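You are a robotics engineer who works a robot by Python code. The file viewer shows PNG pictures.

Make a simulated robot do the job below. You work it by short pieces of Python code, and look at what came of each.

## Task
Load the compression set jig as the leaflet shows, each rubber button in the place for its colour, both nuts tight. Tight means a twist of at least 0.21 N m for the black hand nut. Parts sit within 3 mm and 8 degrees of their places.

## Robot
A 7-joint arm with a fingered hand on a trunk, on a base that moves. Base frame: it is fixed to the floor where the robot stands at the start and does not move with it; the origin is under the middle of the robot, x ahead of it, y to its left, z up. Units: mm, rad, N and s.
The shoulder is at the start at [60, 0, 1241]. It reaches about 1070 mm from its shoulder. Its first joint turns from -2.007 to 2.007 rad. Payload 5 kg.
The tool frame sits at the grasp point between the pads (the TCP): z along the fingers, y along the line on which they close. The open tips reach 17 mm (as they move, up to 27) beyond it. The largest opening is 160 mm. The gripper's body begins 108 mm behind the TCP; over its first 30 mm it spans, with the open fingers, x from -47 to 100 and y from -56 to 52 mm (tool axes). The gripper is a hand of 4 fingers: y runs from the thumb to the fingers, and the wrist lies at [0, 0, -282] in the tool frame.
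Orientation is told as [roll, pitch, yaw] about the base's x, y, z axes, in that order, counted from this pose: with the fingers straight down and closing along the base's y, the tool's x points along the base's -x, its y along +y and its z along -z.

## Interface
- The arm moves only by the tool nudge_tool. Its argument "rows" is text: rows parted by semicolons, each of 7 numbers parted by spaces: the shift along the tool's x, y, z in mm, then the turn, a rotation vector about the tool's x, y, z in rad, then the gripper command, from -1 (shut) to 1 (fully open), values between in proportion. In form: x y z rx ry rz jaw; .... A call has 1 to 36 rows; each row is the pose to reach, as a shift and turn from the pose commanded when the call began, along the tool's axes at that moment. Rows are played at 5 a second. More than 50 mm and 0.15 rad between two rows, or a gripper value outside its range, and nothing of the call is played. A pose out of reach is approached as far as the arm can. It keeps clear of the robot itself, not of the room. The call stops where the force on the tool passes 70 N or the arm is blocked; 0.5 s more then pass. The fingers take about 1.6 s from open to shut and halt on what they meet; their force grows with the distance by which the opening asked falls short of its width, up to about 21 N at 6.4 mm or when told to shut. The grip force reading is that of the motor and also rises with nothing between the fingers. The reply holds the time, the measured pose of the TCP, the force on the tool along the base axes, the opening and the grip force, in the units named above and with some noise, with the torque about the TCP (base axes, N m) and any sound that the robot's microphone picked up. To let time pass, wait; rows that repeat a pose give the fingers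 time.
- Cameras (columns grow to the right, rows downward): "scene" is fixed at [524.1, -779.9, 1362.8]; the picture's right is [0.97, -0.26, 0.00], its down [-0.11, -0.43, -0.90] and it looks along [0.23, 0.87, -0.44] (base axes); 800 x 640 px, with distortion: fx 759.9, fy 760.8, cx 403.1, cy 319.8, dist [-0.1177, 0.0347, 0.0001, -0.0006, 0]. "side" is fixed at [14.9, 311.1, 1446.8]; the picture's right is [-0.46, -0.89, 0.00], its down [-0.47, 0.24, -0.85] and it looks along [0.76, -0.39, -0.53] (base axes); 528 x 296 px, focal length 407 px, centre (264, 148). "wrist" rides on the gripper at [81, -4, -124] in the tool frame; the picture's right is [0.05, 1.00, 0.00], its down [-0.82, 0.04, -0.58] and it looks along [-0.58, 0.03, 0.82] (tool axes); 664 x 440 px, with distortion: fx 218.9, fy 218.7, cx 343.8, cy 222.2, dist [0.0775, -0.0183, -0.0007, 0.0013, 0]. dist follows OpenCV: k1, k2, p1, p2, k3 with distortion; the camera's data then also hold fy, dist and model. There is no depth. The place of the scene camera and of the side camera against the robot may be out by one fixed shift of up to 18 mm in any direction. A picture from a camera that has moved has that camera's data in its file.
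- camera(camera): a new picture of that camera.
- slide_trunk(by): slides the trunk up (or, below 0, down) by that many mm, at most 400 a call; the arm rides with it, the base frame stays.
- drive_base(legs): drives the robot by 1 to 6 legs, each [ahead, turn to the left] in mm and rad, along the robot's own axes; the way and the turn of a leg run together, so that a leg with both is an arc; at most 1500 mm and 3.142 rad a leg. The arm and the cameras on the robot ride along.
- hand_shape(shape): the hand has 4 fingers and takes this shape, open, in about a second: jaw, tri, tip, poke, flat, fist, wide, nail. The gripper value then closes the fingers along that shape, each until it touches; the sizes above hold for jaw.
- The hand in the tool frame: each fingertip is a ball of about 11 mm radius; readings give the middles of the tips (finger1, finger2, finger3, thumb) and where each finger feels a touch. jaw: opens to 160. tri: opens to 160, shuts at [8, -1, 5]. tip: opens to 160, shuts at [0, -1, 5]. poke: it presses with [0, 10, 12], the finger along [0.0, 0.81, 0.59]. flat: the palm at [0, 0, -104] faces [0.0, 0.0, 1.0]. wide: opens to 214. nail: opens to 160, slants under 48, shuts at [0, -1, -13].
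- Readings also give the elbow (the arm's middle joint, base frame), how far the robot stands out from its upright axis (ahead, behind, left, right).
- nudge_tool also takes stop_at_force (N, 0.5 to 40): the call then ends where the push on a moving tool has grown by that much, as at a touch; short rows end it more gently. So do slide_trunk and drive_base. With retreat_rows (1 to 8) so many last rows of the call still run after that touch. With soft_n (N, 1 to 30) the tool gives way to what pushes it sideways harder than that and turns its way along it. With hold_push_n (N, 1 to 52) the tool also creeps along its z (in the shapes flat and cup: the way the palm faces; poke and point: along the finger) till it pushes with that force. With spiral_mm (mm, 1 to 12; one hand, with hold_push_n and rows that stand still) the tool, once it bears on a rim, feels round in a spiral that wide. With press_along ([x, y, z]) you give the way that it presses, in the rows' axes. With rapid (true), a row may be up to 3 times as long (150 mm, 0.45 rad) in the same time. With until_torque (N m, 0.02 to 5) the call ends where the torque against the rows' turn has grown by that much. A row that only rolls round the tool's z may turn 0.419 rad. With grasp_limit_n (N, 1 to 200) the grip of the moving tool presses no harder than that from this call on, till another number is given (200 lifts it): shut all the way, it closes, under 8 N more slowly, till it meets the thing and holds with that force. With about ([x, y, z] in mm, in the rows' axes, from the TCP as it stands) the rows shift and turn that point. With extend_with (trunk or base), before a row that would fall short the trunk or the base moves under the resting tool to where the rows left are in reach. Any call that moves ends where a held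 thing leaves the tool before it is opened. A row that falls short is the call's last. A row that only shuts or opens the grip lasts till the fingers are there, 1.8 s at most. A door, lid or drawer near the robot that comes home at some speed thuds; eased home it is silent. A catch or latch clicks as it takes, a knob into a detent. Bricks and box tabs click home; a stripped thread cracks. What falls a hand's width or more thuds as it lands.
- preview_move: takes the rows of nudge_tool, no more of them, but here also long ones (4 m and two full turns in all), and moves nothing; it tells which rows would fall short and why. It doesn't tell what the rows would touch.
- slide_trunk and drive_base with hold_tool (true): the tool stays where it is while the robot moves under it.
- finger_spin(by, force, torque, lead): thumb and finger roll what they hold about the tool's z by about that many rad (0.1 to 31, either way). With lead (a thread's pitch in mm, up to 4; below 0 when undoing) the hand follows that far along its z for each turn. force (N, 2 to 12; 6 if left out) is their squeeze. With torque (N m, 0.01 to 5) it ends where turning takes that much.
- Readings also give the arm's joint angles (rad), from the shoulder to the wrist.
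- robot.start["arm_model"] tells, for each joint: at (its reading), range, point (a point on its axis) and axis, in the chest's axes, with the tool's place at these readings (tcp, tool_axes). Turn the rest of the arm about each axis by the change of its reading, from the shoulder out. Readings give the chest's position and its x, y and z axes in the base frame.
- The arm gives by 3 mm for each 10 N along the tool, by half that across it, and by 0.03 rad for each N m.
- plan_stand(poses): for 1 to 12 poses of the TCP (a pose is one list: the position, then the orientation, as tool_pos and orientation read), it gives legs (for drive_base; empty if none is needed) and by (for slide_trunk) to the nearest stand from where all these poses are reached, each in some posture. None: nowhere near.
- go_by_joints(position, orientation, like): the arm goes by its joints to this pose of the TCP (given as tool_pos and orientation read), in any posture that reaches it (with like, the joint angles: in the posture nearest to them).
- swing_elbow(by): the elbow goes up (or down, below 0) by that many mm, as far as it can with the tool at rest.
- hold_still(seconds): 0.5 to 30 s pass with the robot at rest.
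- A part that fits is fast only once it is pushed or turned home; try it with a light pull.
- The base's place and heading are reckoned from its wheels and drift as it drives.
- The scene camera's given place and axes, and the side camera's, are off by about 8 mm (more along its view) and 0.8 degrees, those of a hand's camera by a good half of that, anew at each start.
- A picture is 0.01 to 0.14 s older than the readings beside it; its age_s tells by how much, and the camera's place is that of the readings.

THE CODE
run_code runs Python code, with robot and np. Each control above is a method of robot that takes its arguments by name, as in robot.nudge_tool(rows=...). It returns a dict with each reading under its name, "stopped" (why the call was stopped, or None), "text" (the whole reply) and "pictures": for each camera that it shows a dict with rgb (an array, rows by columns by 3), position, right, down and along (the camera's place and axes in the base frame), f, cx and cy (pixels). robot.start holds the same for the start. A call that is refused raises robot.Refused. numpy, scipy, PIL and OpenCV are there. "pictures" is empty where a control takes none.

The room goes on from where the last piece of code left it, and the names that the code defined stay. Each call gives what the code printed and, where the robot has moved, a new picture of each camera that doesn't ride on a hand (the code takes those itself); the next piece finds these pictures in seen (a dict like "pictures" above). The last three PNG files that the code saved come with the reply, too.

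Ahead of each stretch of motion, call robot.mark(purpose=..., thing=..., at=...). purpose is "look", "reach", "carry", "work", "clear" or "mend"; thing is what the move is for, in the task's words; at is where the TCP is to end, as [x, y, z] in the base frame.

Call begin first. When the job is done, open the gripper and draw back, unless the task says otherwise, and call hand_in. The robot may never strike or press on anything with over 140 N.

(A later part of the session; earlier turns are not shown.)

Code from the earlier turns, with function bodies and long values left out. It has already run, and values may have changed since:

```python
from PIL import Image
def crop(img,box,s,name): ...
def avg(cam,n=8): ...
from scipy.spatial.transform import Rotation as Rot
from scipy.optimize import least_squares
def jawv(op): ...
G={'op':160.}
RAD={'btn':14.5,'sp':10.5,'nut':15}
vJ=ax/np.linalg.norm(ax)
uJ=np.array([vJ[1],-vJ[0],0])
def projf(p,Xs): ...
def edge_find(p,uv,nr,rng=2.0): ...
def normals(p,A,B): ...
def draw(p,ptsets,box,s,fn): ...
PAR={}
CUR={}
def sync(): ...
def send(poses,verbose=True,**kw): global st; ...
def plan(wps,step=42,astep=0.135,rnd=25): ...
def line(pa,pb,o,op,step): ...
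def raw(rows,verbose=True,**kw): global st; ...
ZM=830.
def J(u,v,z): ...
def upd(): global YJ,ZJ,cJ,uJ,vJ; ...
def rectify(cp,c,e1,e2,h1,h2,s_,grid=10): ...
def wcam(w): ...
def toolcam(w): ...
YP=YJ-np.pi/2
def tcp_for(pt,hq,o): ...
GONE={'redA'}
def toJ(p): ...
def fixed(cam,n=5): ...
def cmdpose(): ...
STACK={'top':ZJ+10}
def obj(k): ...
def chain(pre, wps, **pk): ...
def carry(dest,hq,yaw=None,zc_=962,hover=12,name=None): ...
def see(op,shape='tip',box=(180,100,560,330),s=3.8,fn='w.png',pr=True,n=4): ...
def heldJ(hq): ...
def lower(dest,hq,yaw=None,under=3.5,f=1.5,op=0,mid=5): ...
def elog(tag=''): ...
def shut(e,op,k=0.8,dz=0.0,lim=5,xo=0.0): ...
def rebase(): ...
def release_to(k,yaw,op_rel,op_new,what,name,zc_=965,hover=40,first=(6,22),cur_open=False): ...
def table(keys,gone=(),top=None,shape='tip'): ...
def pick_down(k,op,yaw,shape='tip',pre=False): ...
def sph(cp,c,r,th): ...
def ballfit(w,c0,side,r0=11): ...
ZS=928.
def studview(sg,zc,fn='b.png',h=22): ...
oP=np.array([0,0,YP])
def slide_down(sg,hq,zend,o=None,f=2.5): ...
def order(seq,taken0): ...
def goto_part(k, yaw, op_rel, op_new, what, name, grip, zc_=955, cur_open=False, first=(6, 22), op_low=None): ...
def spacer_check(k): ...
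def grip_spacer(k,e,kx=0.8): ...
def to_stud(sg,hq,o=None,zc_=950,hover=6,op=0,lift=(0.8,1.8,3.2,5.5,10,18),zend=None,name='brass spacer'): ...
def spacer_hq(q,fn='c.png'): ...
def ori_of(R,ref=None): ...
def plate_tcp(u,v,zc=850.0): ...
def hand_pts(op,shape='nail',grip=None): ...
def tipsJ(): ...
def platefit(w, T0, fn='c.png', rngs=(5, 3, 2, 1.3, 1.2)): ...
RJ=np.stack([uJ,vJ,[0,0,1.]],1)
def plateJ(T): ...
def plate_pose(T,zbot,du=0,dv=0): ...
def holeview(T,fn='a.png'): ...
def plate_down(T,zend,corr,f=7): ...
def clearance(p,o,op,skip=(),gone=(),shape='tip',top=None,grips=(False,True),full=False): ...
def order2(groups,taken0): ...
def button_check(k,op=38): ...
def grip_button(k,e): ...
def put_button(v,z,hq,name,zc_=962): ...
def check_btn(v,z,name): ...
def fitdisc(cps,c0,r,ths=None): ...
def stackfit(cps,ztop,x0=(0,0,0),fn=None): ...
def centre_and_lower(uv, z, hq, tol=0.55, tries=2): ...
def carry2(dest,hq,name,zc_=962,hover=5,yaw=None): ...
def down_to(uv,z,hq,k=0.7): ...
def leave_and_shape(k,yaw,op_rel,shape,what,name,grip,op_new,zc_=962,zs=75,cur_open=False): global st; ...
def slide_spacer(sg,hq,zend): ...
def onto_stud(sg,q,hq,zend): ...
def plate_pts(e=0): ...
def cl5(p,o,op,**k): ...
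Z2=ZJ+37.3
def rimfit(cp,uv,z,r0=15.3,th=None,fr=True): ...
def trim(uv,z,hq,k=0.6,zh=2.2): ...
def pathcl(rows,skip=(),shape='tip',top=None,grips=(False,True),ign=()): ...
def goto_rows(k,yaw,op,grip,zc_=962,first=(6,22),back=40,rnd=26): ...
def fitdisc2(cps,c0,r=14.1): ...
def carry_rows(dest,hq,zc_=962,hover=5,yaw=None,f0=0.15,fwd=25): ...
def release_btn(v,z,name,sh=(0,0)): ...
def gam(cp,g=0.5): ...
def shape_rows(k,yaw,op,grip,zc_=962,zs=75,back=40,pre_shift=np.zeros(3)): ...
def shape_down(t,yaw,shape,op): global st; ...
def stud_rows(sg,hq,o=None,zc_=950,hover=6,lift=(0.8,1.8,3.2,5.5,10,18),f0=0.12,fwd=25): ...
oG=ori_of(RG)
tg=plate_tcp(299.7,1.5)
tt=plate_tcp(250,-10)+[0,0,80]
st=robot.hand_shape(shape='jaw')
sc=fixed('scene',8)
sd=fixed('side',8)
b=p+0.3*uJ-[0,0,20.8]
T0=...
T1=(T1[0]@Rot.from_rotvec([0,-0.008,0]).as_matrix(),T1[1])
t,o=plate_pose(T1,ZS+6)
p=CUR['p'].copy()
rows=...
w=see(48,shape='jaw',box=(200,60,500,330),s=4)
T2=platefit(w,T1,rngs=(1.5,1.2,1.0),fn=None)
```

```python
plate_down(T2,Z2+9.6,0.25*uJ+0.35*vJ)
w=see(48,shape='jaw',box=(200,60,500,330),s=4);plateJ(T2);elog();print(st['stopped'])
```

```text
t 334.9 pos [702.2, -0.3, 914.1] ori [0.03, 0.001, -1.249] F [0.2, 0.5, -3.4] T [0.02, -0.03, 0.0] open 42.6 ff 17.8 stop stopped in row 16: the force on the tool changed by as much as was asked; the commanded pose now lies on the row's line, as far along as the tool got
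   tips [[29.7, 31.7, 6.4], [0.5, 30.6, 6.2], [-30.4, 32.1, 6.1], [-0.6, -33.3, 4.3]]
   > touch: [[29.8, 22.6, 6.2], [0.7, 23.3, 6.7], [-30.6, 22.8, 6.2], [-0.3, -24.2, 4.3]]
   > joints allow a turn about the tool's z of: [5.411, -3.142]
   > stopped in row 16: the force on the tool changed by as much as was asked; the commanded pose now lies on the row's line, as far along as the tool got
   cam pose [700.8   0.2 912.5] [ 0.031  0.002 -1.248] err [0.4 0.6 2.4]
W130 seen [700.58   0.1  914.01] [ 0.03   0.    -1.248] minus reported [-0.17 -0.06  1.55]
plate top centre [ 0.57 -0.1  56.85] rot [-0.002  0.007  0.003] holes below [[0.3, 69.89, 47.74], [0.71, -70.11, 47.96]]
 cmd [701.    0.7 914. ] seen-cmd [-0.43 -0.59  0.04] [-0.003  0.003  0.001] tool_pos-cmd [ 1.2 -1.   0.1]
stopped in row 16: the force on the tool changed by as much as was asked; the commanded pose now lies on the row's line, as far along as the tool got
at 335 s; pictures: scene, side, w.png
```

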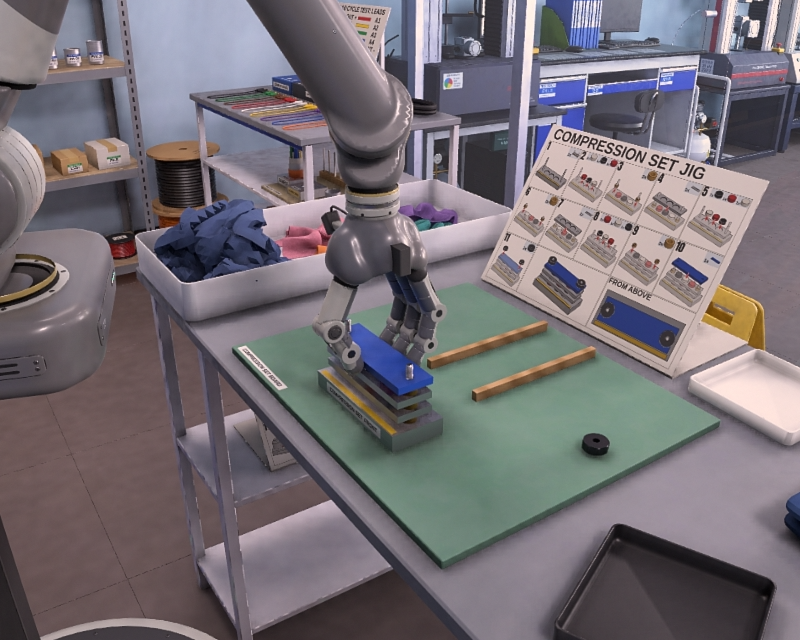

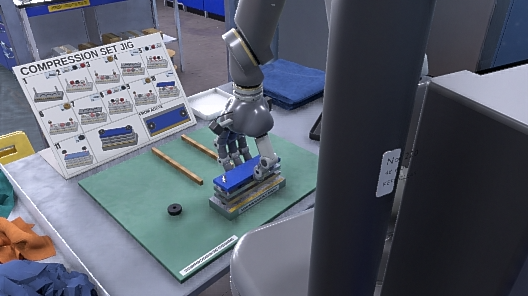

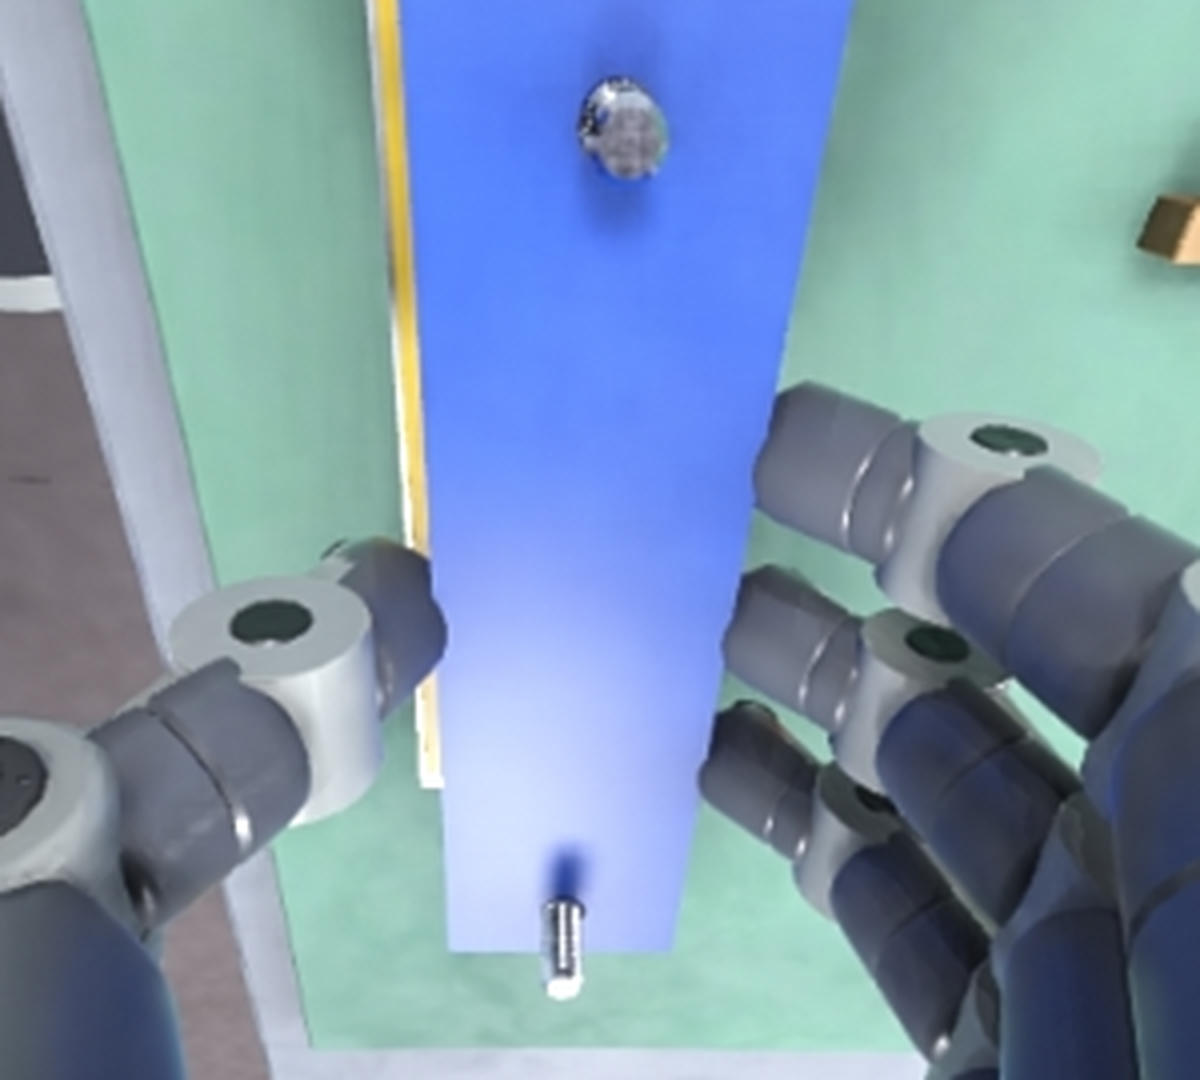

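```python
Z3=ZJ+56.1;STACK['top']=Z3;BIAS=np.array([-0.7,-0.4,-1.2])
print(PAR['nut'],RAD['nut'])
GN=[1.3,-1.0,19.6]
robot.mark(purpose='clear',thing='blue plate',at=np.r_[CUR['p'][:2],962].round(1).tolist())
raw('0 0 0 0 0 0 %.4f'%jawv(60),verbose=False)
t,rows=shape_rows('nutA',YP,60,GN,zc_=966,zs=75,back=30)
m=pathcl(rows,top=Z3,shape='jaw',grips=(False,));print(cl5(rows[-1][0],YP,160,top=Z3,grips=(False,)))
if m>5:
    robot.mark(purpose='reach',thing='black hand nut',at=t.round(1).tolist());send(rows,verbose=False)
    shape_down(t,YP,'tip',40);e=button_check('nutA',40);elog()
    sc=fixed('scene',8);sd=fixed('side',8);x3=stackfit([sc,sd],Z3)
    Image.fromarray(rectify(sc,J(0,-83,ZJ+35),uJ,np.array([0,0,-1.]),50,45,10,grid=5)).save('b.png')
```

```text
[15.077 14.717  3.994] 15
0:stack 6 | 1:stack 13 | 2:stack 30 | 3:stack 38 | 4:stud1 20 | 5:stud1 29 | 6:stack 49 | 7:stack 56 | 8:nutA 50
[(60.6, 'stack'), (69.0, 'jig'), (71.4, 'stud1'), (82.8, 'nutA')]
t 342.2 pos [723.0, 172.7, 850.6] ori [0.001, 0.001, -1.244] F [-0.1, -0.1, 1.7] T [-0.01, 0.11, -0.01] open 39.7 ff 0.0 stop None
   tips [[30.4, 124.6, -15.0], [-0.6, 29.5, 6.9], [-30.0, 125.5, -14.9], [-0.7, -32.9, 4.2]]
   > touch: [-, -, -, [-0.4, -37.3, 19.5]]
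   > joints allow a turn about the tool's z of: [4.712, -3.665]
   cam pose [721.8 171.8 849.1] [-0.002 -0.001 -1.246] err [-0.9 -1.  -0.5]
W131 seen [721.99 172.66 850.05] [-0.002 -0.002 -1.245] minus reported [0.17 0.9  0.92]
part in tool frame [ 1.17 -0.26 20.05]
 cmd [723.5 173.2 851.2] seen-cmd [-1.48 -0.52 -1.11] [-0.002  0.001  0.003] tool_pos-cmd [-0.5 -0.5 -0.6]
plate on the studs: du,dv,yaw,dz [ 0.359 -0.135  0.004 -0.042]
at 342 s; pictures: scene, side, a.png, b.png
```

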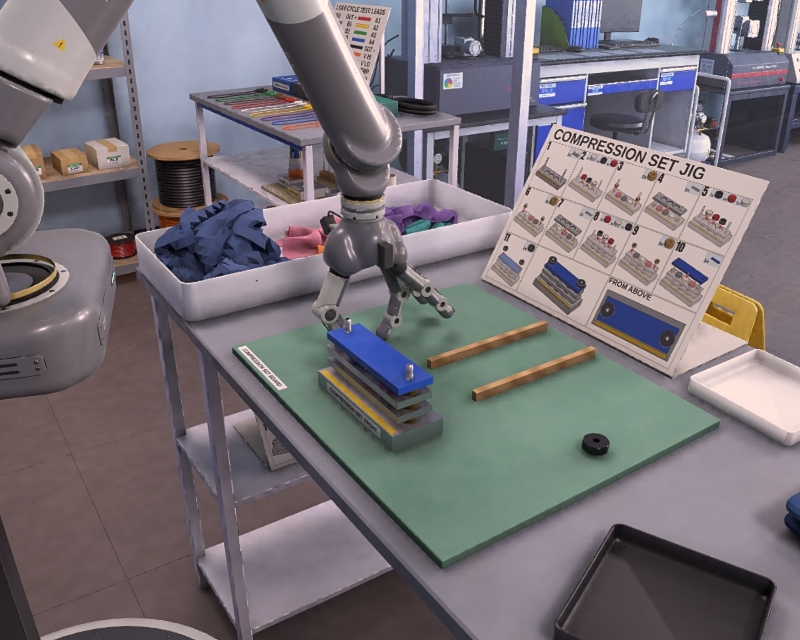

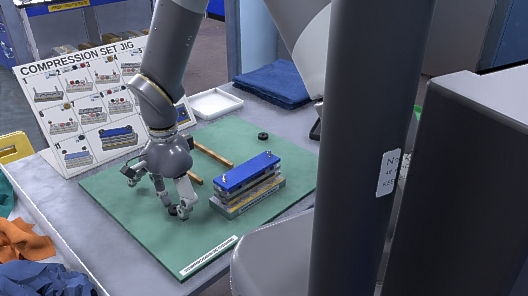

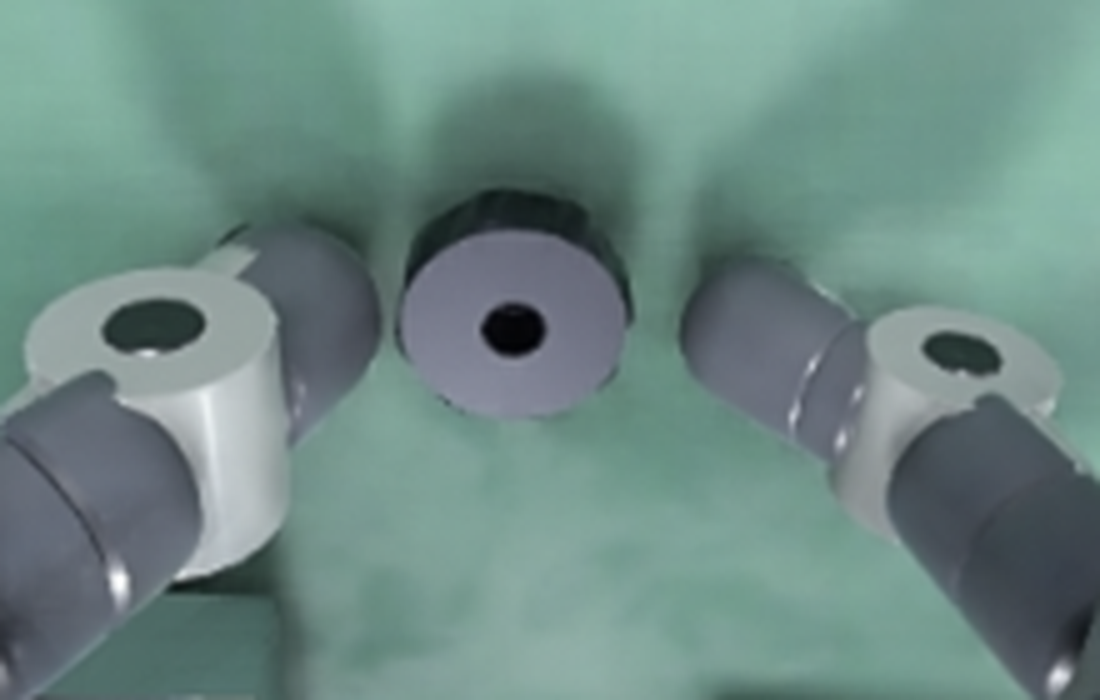

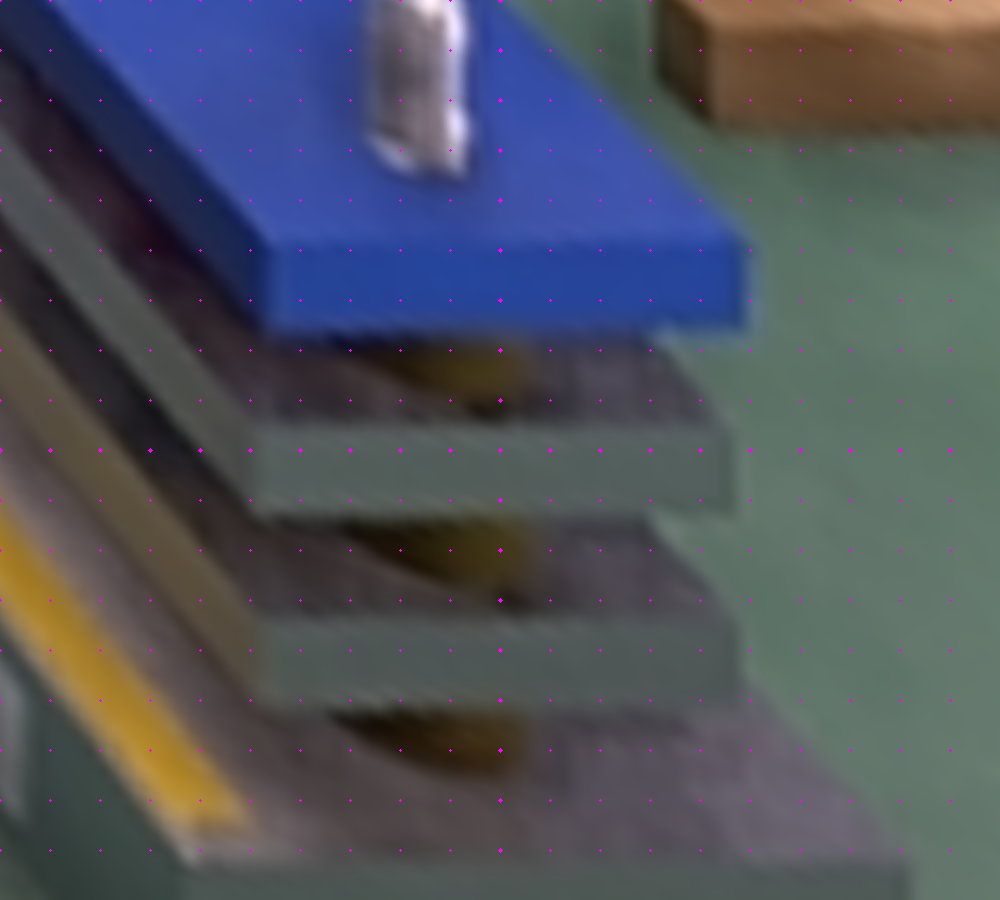

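```python
w=see(40,box=(300,170,390,250),s=12,fn='a.png',n=12)
def nutfit(w,c0,fixz=0.2,tilt=True,fn='c.png',R=14.9,rh=4.2,rngs=(3,2,1.3,1.1),skip=0.0):
    # top face of the nut (rim and bore) in the tool frame
    cp=toolcam(w);x=np.r_[c0,0,0,R,rh].astype(float);th=np.linspace(0,6.283,48,endpoint=False);th=th[np.abs(np.cos(th))>=skip];t2=np.linspace(0,6.283,20,endpoint=False)
    def pts(x,e=0):
        Q=np.r_[np.c_[x[5]*np.cos(th+e),x[5]*np.sin(th+e),0*th],np.c_[x[6]*np.cos(t2+e),x[6]*np.sin(t2+e),0*t2]]
        return Q@Rot.from_rotvec([x[3],x[4],0]).as_matrix().T+x[:3]
    for rng in rngs:
        uv,nr=normals(cp,pts(x),pts(x,0.01));off,ok=edge_find(w,uv,nr,rng);tg_=uv+off[:,None]*nr
        so=least_squares(lambda x:np.r_[((projf(cp,pts(x))-tg_)*nr).sum(1)[ok]/0.2,(x[2]-c0[2])/fixz,x[3:5]/(0.1 if tilt else .001),(x[5]-R)/0.3,(x[6]-rh)/0.3],x,loss='cauchy');x=so.x
    if fn: draw(cp,[pts(x)],(300,170,390,250),12,fn)
    return x
x=nutfit(w,[1.2,-2.8,20.05-14.7],tilt=False,fixz=0.05);print(x.round(3),heldJ(x[:3]).round(2),toJ(obj('nutA')).round(2))
S=avg('scene',20);u=projf(fixed('scene',1),obj('nutB')+[0,0,7])[0].astype(int);crop(gam(S)['rgb'],(u[0]-25,u[1]-20,u[0]+25,u[1]+20),20,'b.png')
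```

```text
W132 seen [721.92 172.64 849.99] [-0.002 -0.002 -1.245] minus reported [-0.07 -0.02 -0.06]
[ 1.16  -2.591  5.35  -0.    -0.    14.973  4.18 ] [ 73.65 156.44 -10.44] [ 76.04 156.42 -25.08]
at 342 s; pictures: a.png, c.png, b.png
```

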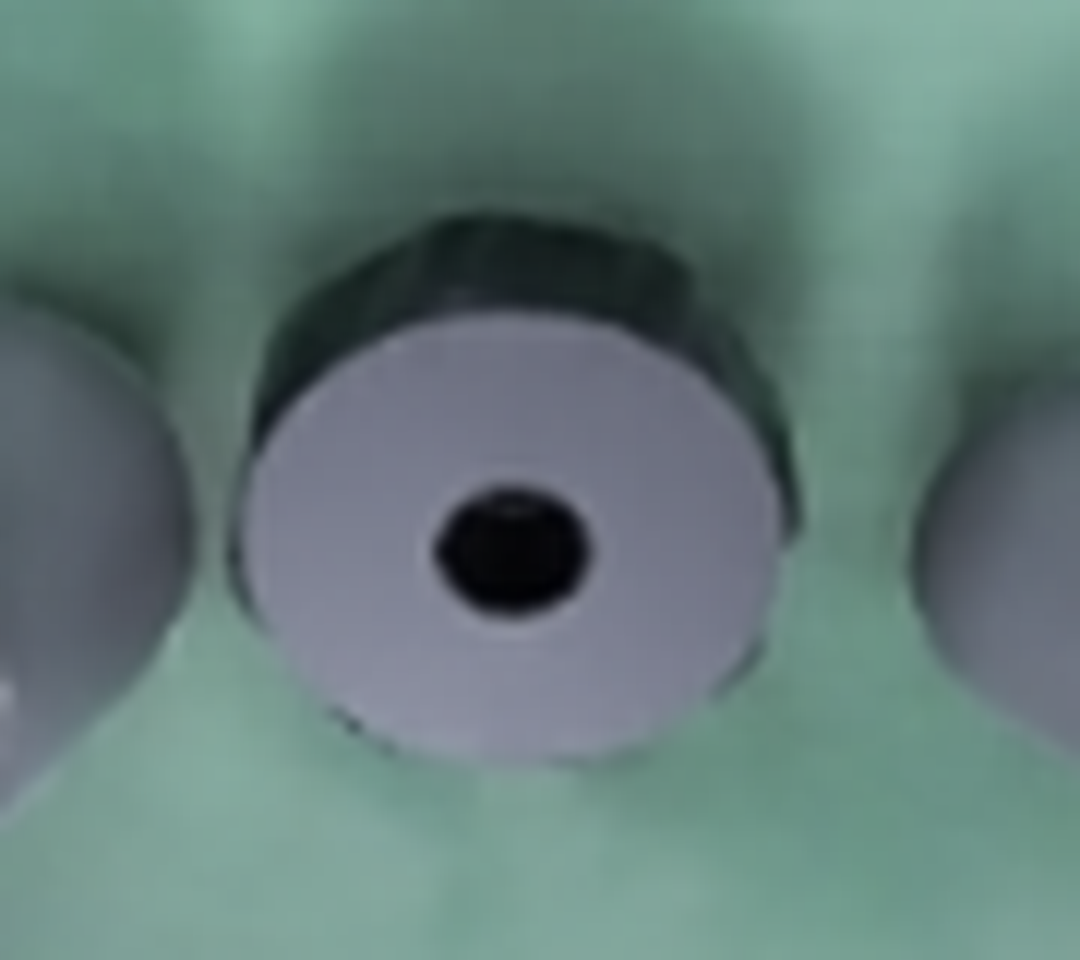

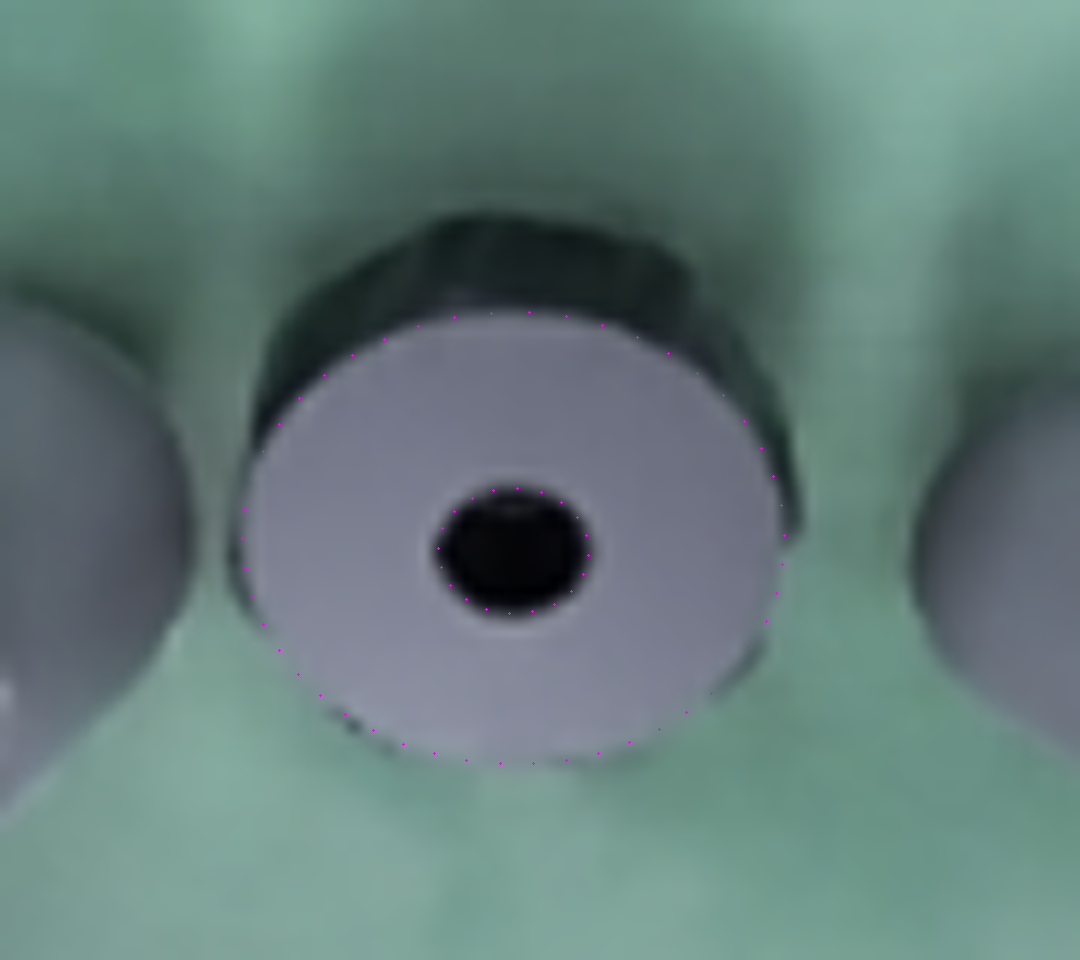

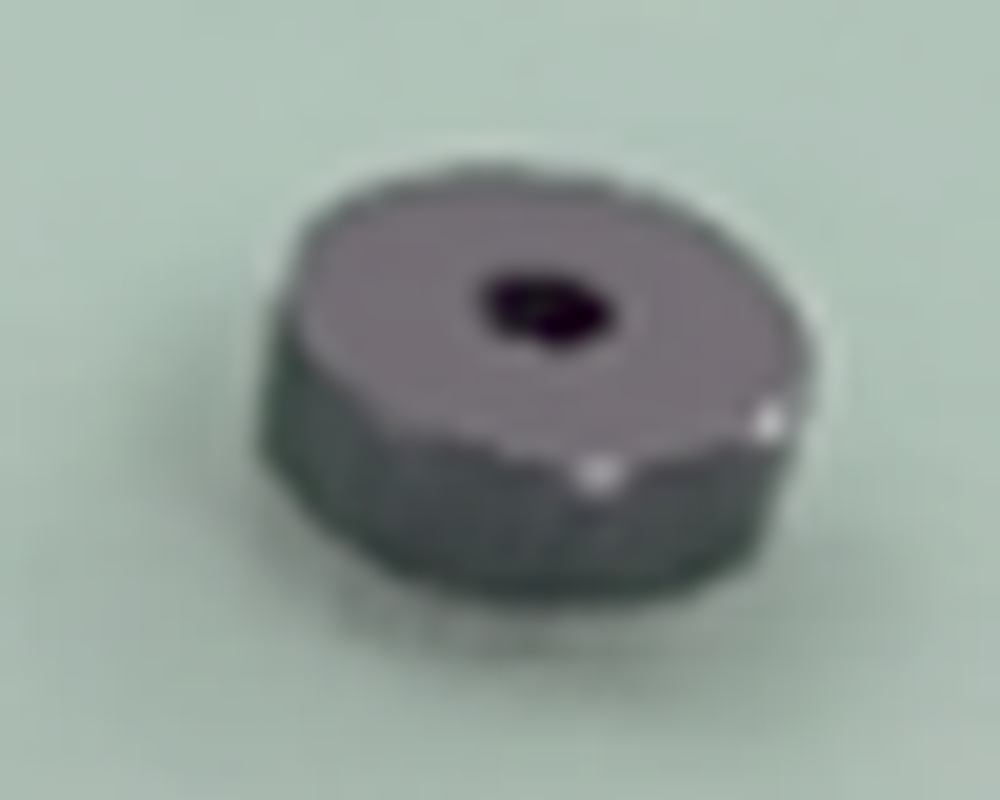

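```python
raw('0 -1.1 -0.3 0 0 0 %.4f;0 -1.3 -0.2 0 0 0 -1'%jawv(40),grasp_limit_n=6);GONE.add('nutA')
w=see(27,box=(300,170,390,250),s=12,fn=None,n=8);x=nutfit(w,[1.2,-1.2,CUR['p'][2]-ZM-14.7],tilt=False,fixz=0.05,skip=0.35,fn='c.png');print(x.round(3))
hq=x[:3]+[0,0,14.7]
t,rows=stud_rows(1,hq,zc_=962,hover=6,lift=(1.5,4,9,18,32),f0=0.2,fwd=10);m=pathcl(rows,top=Z3)
if 22<st['opening']<31 and m>1:
    robot.mark(purpose='carry',thing='black hand nut',at=tcp_for(J(0,70,ZS-2),hq,oP).round(1).tolist());send(rows)
    w=see(27,box=(280,130,410,260),s=8,fn='a.png',n=8);x1=nutfit(w,x[:3],fixz=0.4,skip=0.35,fn='b.png',rngs=(2,1.3,1.1));print(x1.round(3),heldJ(x1[:3]+[0,0,14.7]).round(2));elog()
```

```text
t 343.7 pos [721.9, 172.3, 850.6] ori [0.001, 0.001, -1.244] F [-0.8, 0.2, -0.7] T [-0.01, -0.05, -0.03] open 26.6 ff 5.9 stop None
   tips [[29.9, 116.1, -7.9], [0.4, 22.7, 5.8], [-30.3, 116.1, -7.7], [0.5, -25.8, 4.9]]
   > touch: [-, [1.1, 15.1, 5.6], -, [-1.0, -14.7, 4.1]]
   > joints allow a turn about the tool's z of: [4.712, -3.665]
   cam pose [721.6 172.5 849.4] [ 0.     0.    -1.246]
W133 seen [721.32 171.67 850.18] [-0.    -0.001 -1.244] minus reported [-0.29 -0.81  0.74]
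[ 1.965  0.285  5.483  0.    -0.    15.093  4.171]
0:jig 54 | 1:jig 55 | 2:jig 55 | 3:stack 56 | 4:stack 58 | 5:stack 59 | 6:stack 63 | 7:stack 65 | 8:stud1 49 | 9:stud1 28 | 10:stud1 24 | 11:stud1 18 | 12:stud1 16 | 13:stud1 15 | 14:stud1 15
t 347.1 pos [677.0, 65.5, 954.5] ori [0.001, 0.001, -1.244] F [0.3, 0.3, -0.1] T [-0.01, 0.02, 0.04] open 26.6 ff 5.9 stop None
   tips [[29.5, 95.2, 4.0], [0.4, 22.7, 5.8], [-30.2, 94.8, 4.3], [0.5, -25.8, 4.9]]
   > touch: [-, [1.2, 14.9, 5.4], -, [-0.9, -14.9, 3.5]]
   > joints allow a turn about the tool's z of: [5.411, -3.316]
   cam pose [677.2  65.4 952.1] [ 0.001 -0.001 -1.244] err [ 0.1 -0.1 -2.1]
W134 seen [676.32  65.61 954.07] [ 0.    -0.002 -1.244] minus reported [-0.88  0.16  1.97]
[ 1.845  0.2    5.456  0.012 -0.019 15.062  4.184] [-0.79 70.1  78.83]
 cmd [677.9  66.1 955.4] seen-cmd [-1.56 -0.47 -1.33] [-0.003 -0.001  0.003] tool_pos-cmd [-0.9 -0.6 -0.9]
at 347 s; pictures: scene, side, c.png, a.png, b.png
```

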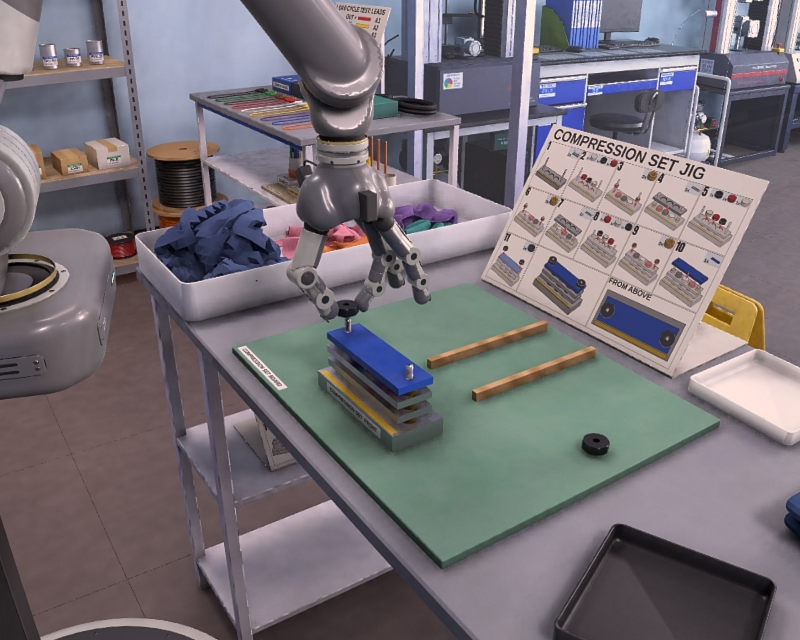

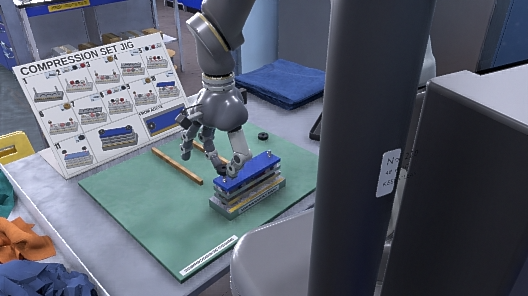

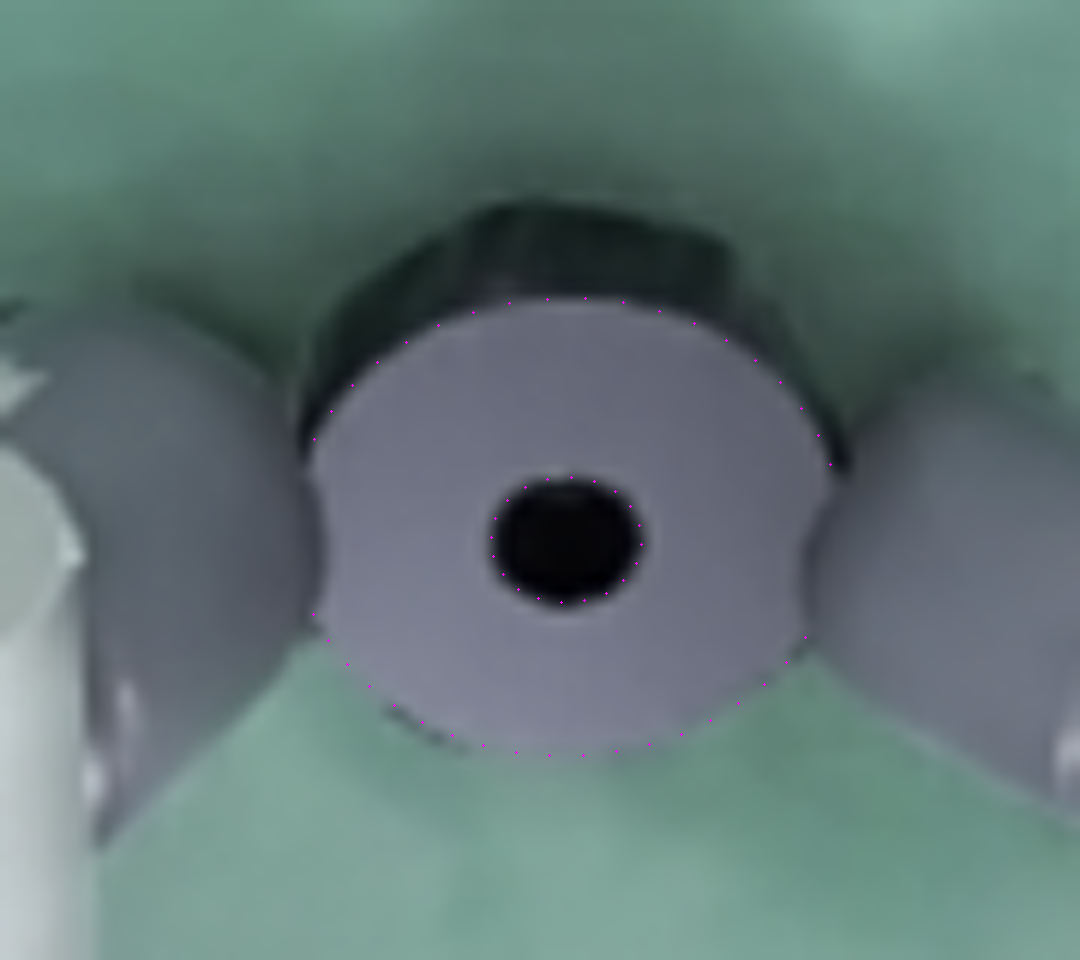

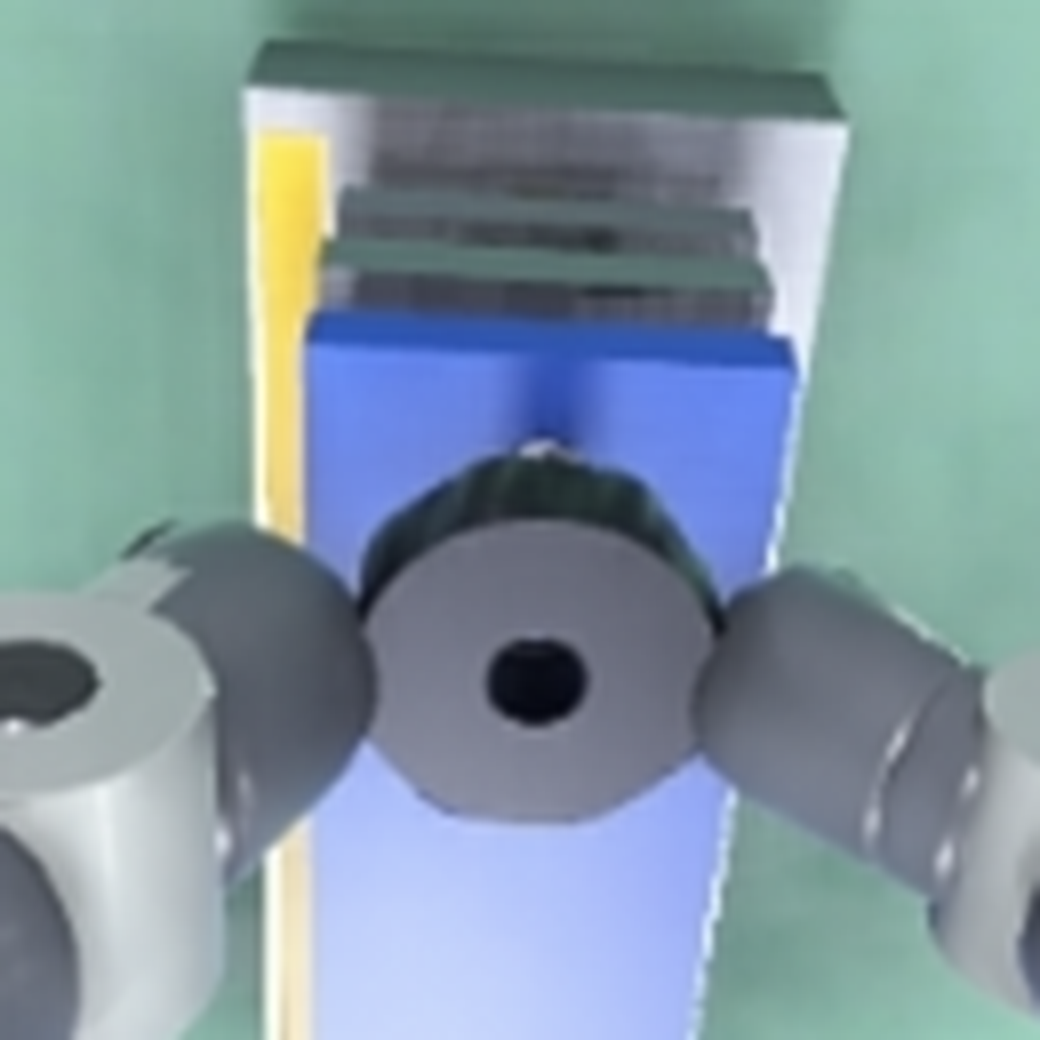

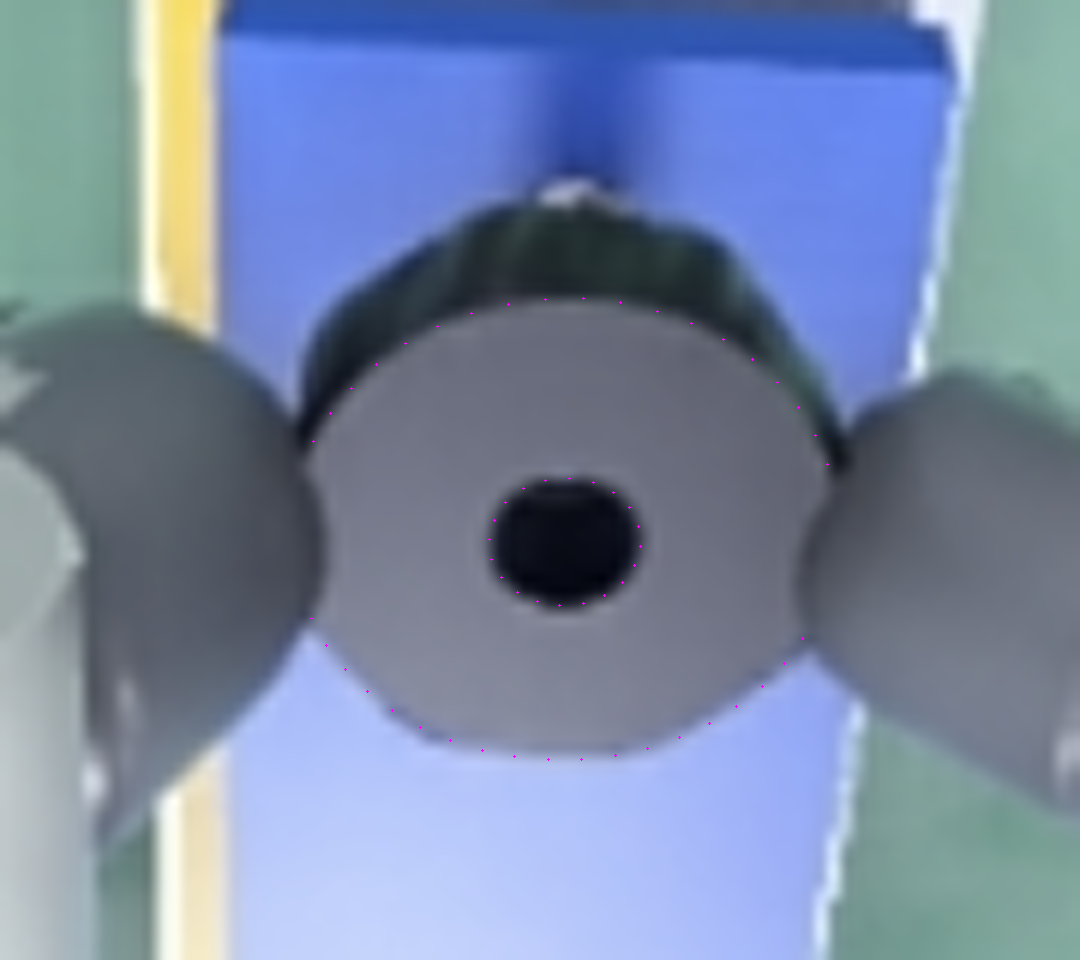

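```python
hq=np.array([1.87,0.2,20.18])
er=trim((0,70),ZS,hq,k=0.3,zh=2.0)
if np.hypot(*er)<1.0:
    p=CUR['p'].copy();o=CUR['o'].copy();c=0.5*(er[0]*uJ+er[1]*vJ)
    send([(p+c-[0,0,z],o,0) for z in np.arange(1,11.1,1.0)],stop_at_force=3)
    w=see(27,box=(280,130,410,260),s=8,fn='a.png',n=8);x1=nutfit(w,x[:3],fixz=0.4,skip=0.35,fn=None,rngs=(2,1.3,1.1));print(x1.round(3),heldJ(x1[:3]+[0,0,14.7]).round(2),ZS-ZJ);print(st['text'])
    S=avg('scene',12);crop(gam(S)['rgb'],(318,285,388,345),15,'b.png')
```

```text
trimmed to [ 0.16 71.01 74.87] wanted (0, 70)
at 348 s; pictures: scene, side
```

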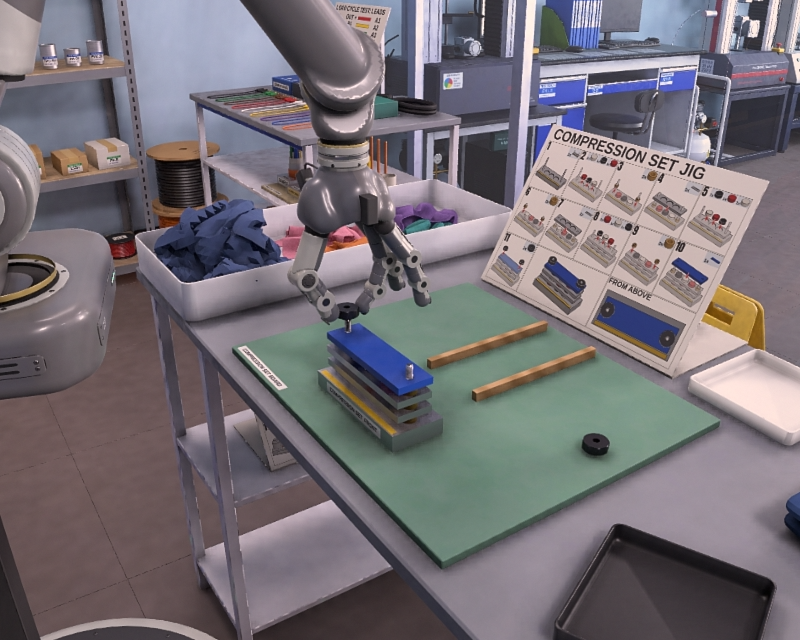

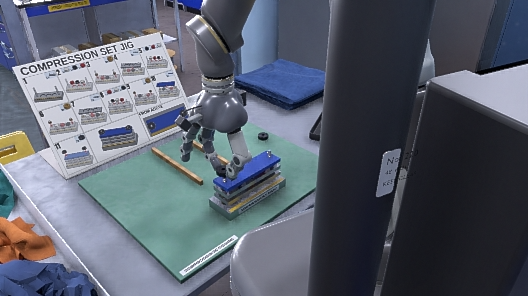

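```python
p=CUR['p'].copy();o=CUR['o'].copy();c=0.5*(er[0]*uJ+er[1]*vJ)
send([(p+c-[0,0,z],o,0) for z in np.r_[0.3,np.arange(1,11.1,1.0)]],stop_at_force=3)
w=see(27,box=(280,130,410,260),s=8,fn='a.png',n=8);x1=nutfit(w,x[:3],fixz=0.4,skip=0.35,fn=None,rngs=(2,1.3,1.1));print(x1.round(3),heldJ(x1[:3]+[0,0,14.7]).round(2),ZS-ZJ);print(st['text'])
S=avg('scene',12);crop(gam(S)['rgb'],(318,285,388,345),15,'b.png')
```

```text
t 350.6 pos [679.1, 65.2, 939.8] ori [0.001, 0.001, -1.244] F [-0.1, 0.4, -1.1] T [0.01, 0.01, -0.04] open 26.3 ff 5.8 stop None
   tips [[29.5, 95.2, 4.0], [0.4, 22.7, 5.8], [-30.2, 94.8, 4.3], [0.5, -25.8, 4.9]]
   > touch: [-, [0.5, 15.0, 5.9], -, [-1.6, -15.3, 4.7]]
   > joints allow a turn about the tool's z of: [5.411, -3.316]
   cam pose [676.9  66.4 937.8] [-0.    -0.    -1.244] err [-0.2  0.1 -1.4]
W136 seen [677.44  66.15 939.31] [ 0.    -0.003 -1.244] minus reported [ 0.56 -0.24  1.55]
[ 1.845  0.308  5.457  0.019 -0.021 15.042  4.2  ] [ 0.55 70.25 64.07] 72.91906234468775
time_s: 350.6
tool_pos: [679.1, 65.2, 939.8]
orientation: [0.001, 0.001, -1.244]
ft_force: [-0.1, 0.4, -1.1]
torque: [0.01, 0.01, -0.04]
opening: 26.3
finger_force: 5.8
shape: tip
fingertips: [[29.5, 95.2, 4.0], [0.4, 22.7, 5.8], [-30.2, 94.8, 4.3], [0.5, -25.8, 4.9]]
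touch: [-, [0.5, 15.0, 5.9], -, [-1.6, -15.3, 4.7]]
joint angles: [-0.098, 0.237, 0.07, 2.281, -0.216, 0.724, -0.321]
elbow: [420.2, 16.8, 1518.3]
joints allow a turn about the tool's z of: [5.411, -3.316]
trunk travel left (down, up): [-761.0, 229.0]
robot x, y, heading: [231.6, -0.0, 0.0]
stands out: [561.0, 302.0, 345.0, 345.0]
chest position: [233.3, 0.3, 1152.3]
chest axes: [[1.0, 0.0027, -0.0002], [-0.0027, 1.0, -0.0002], [0.0002, 0.0002, 1.0]]
at 351 s; pictures: scene, side, a.png, b.png
```

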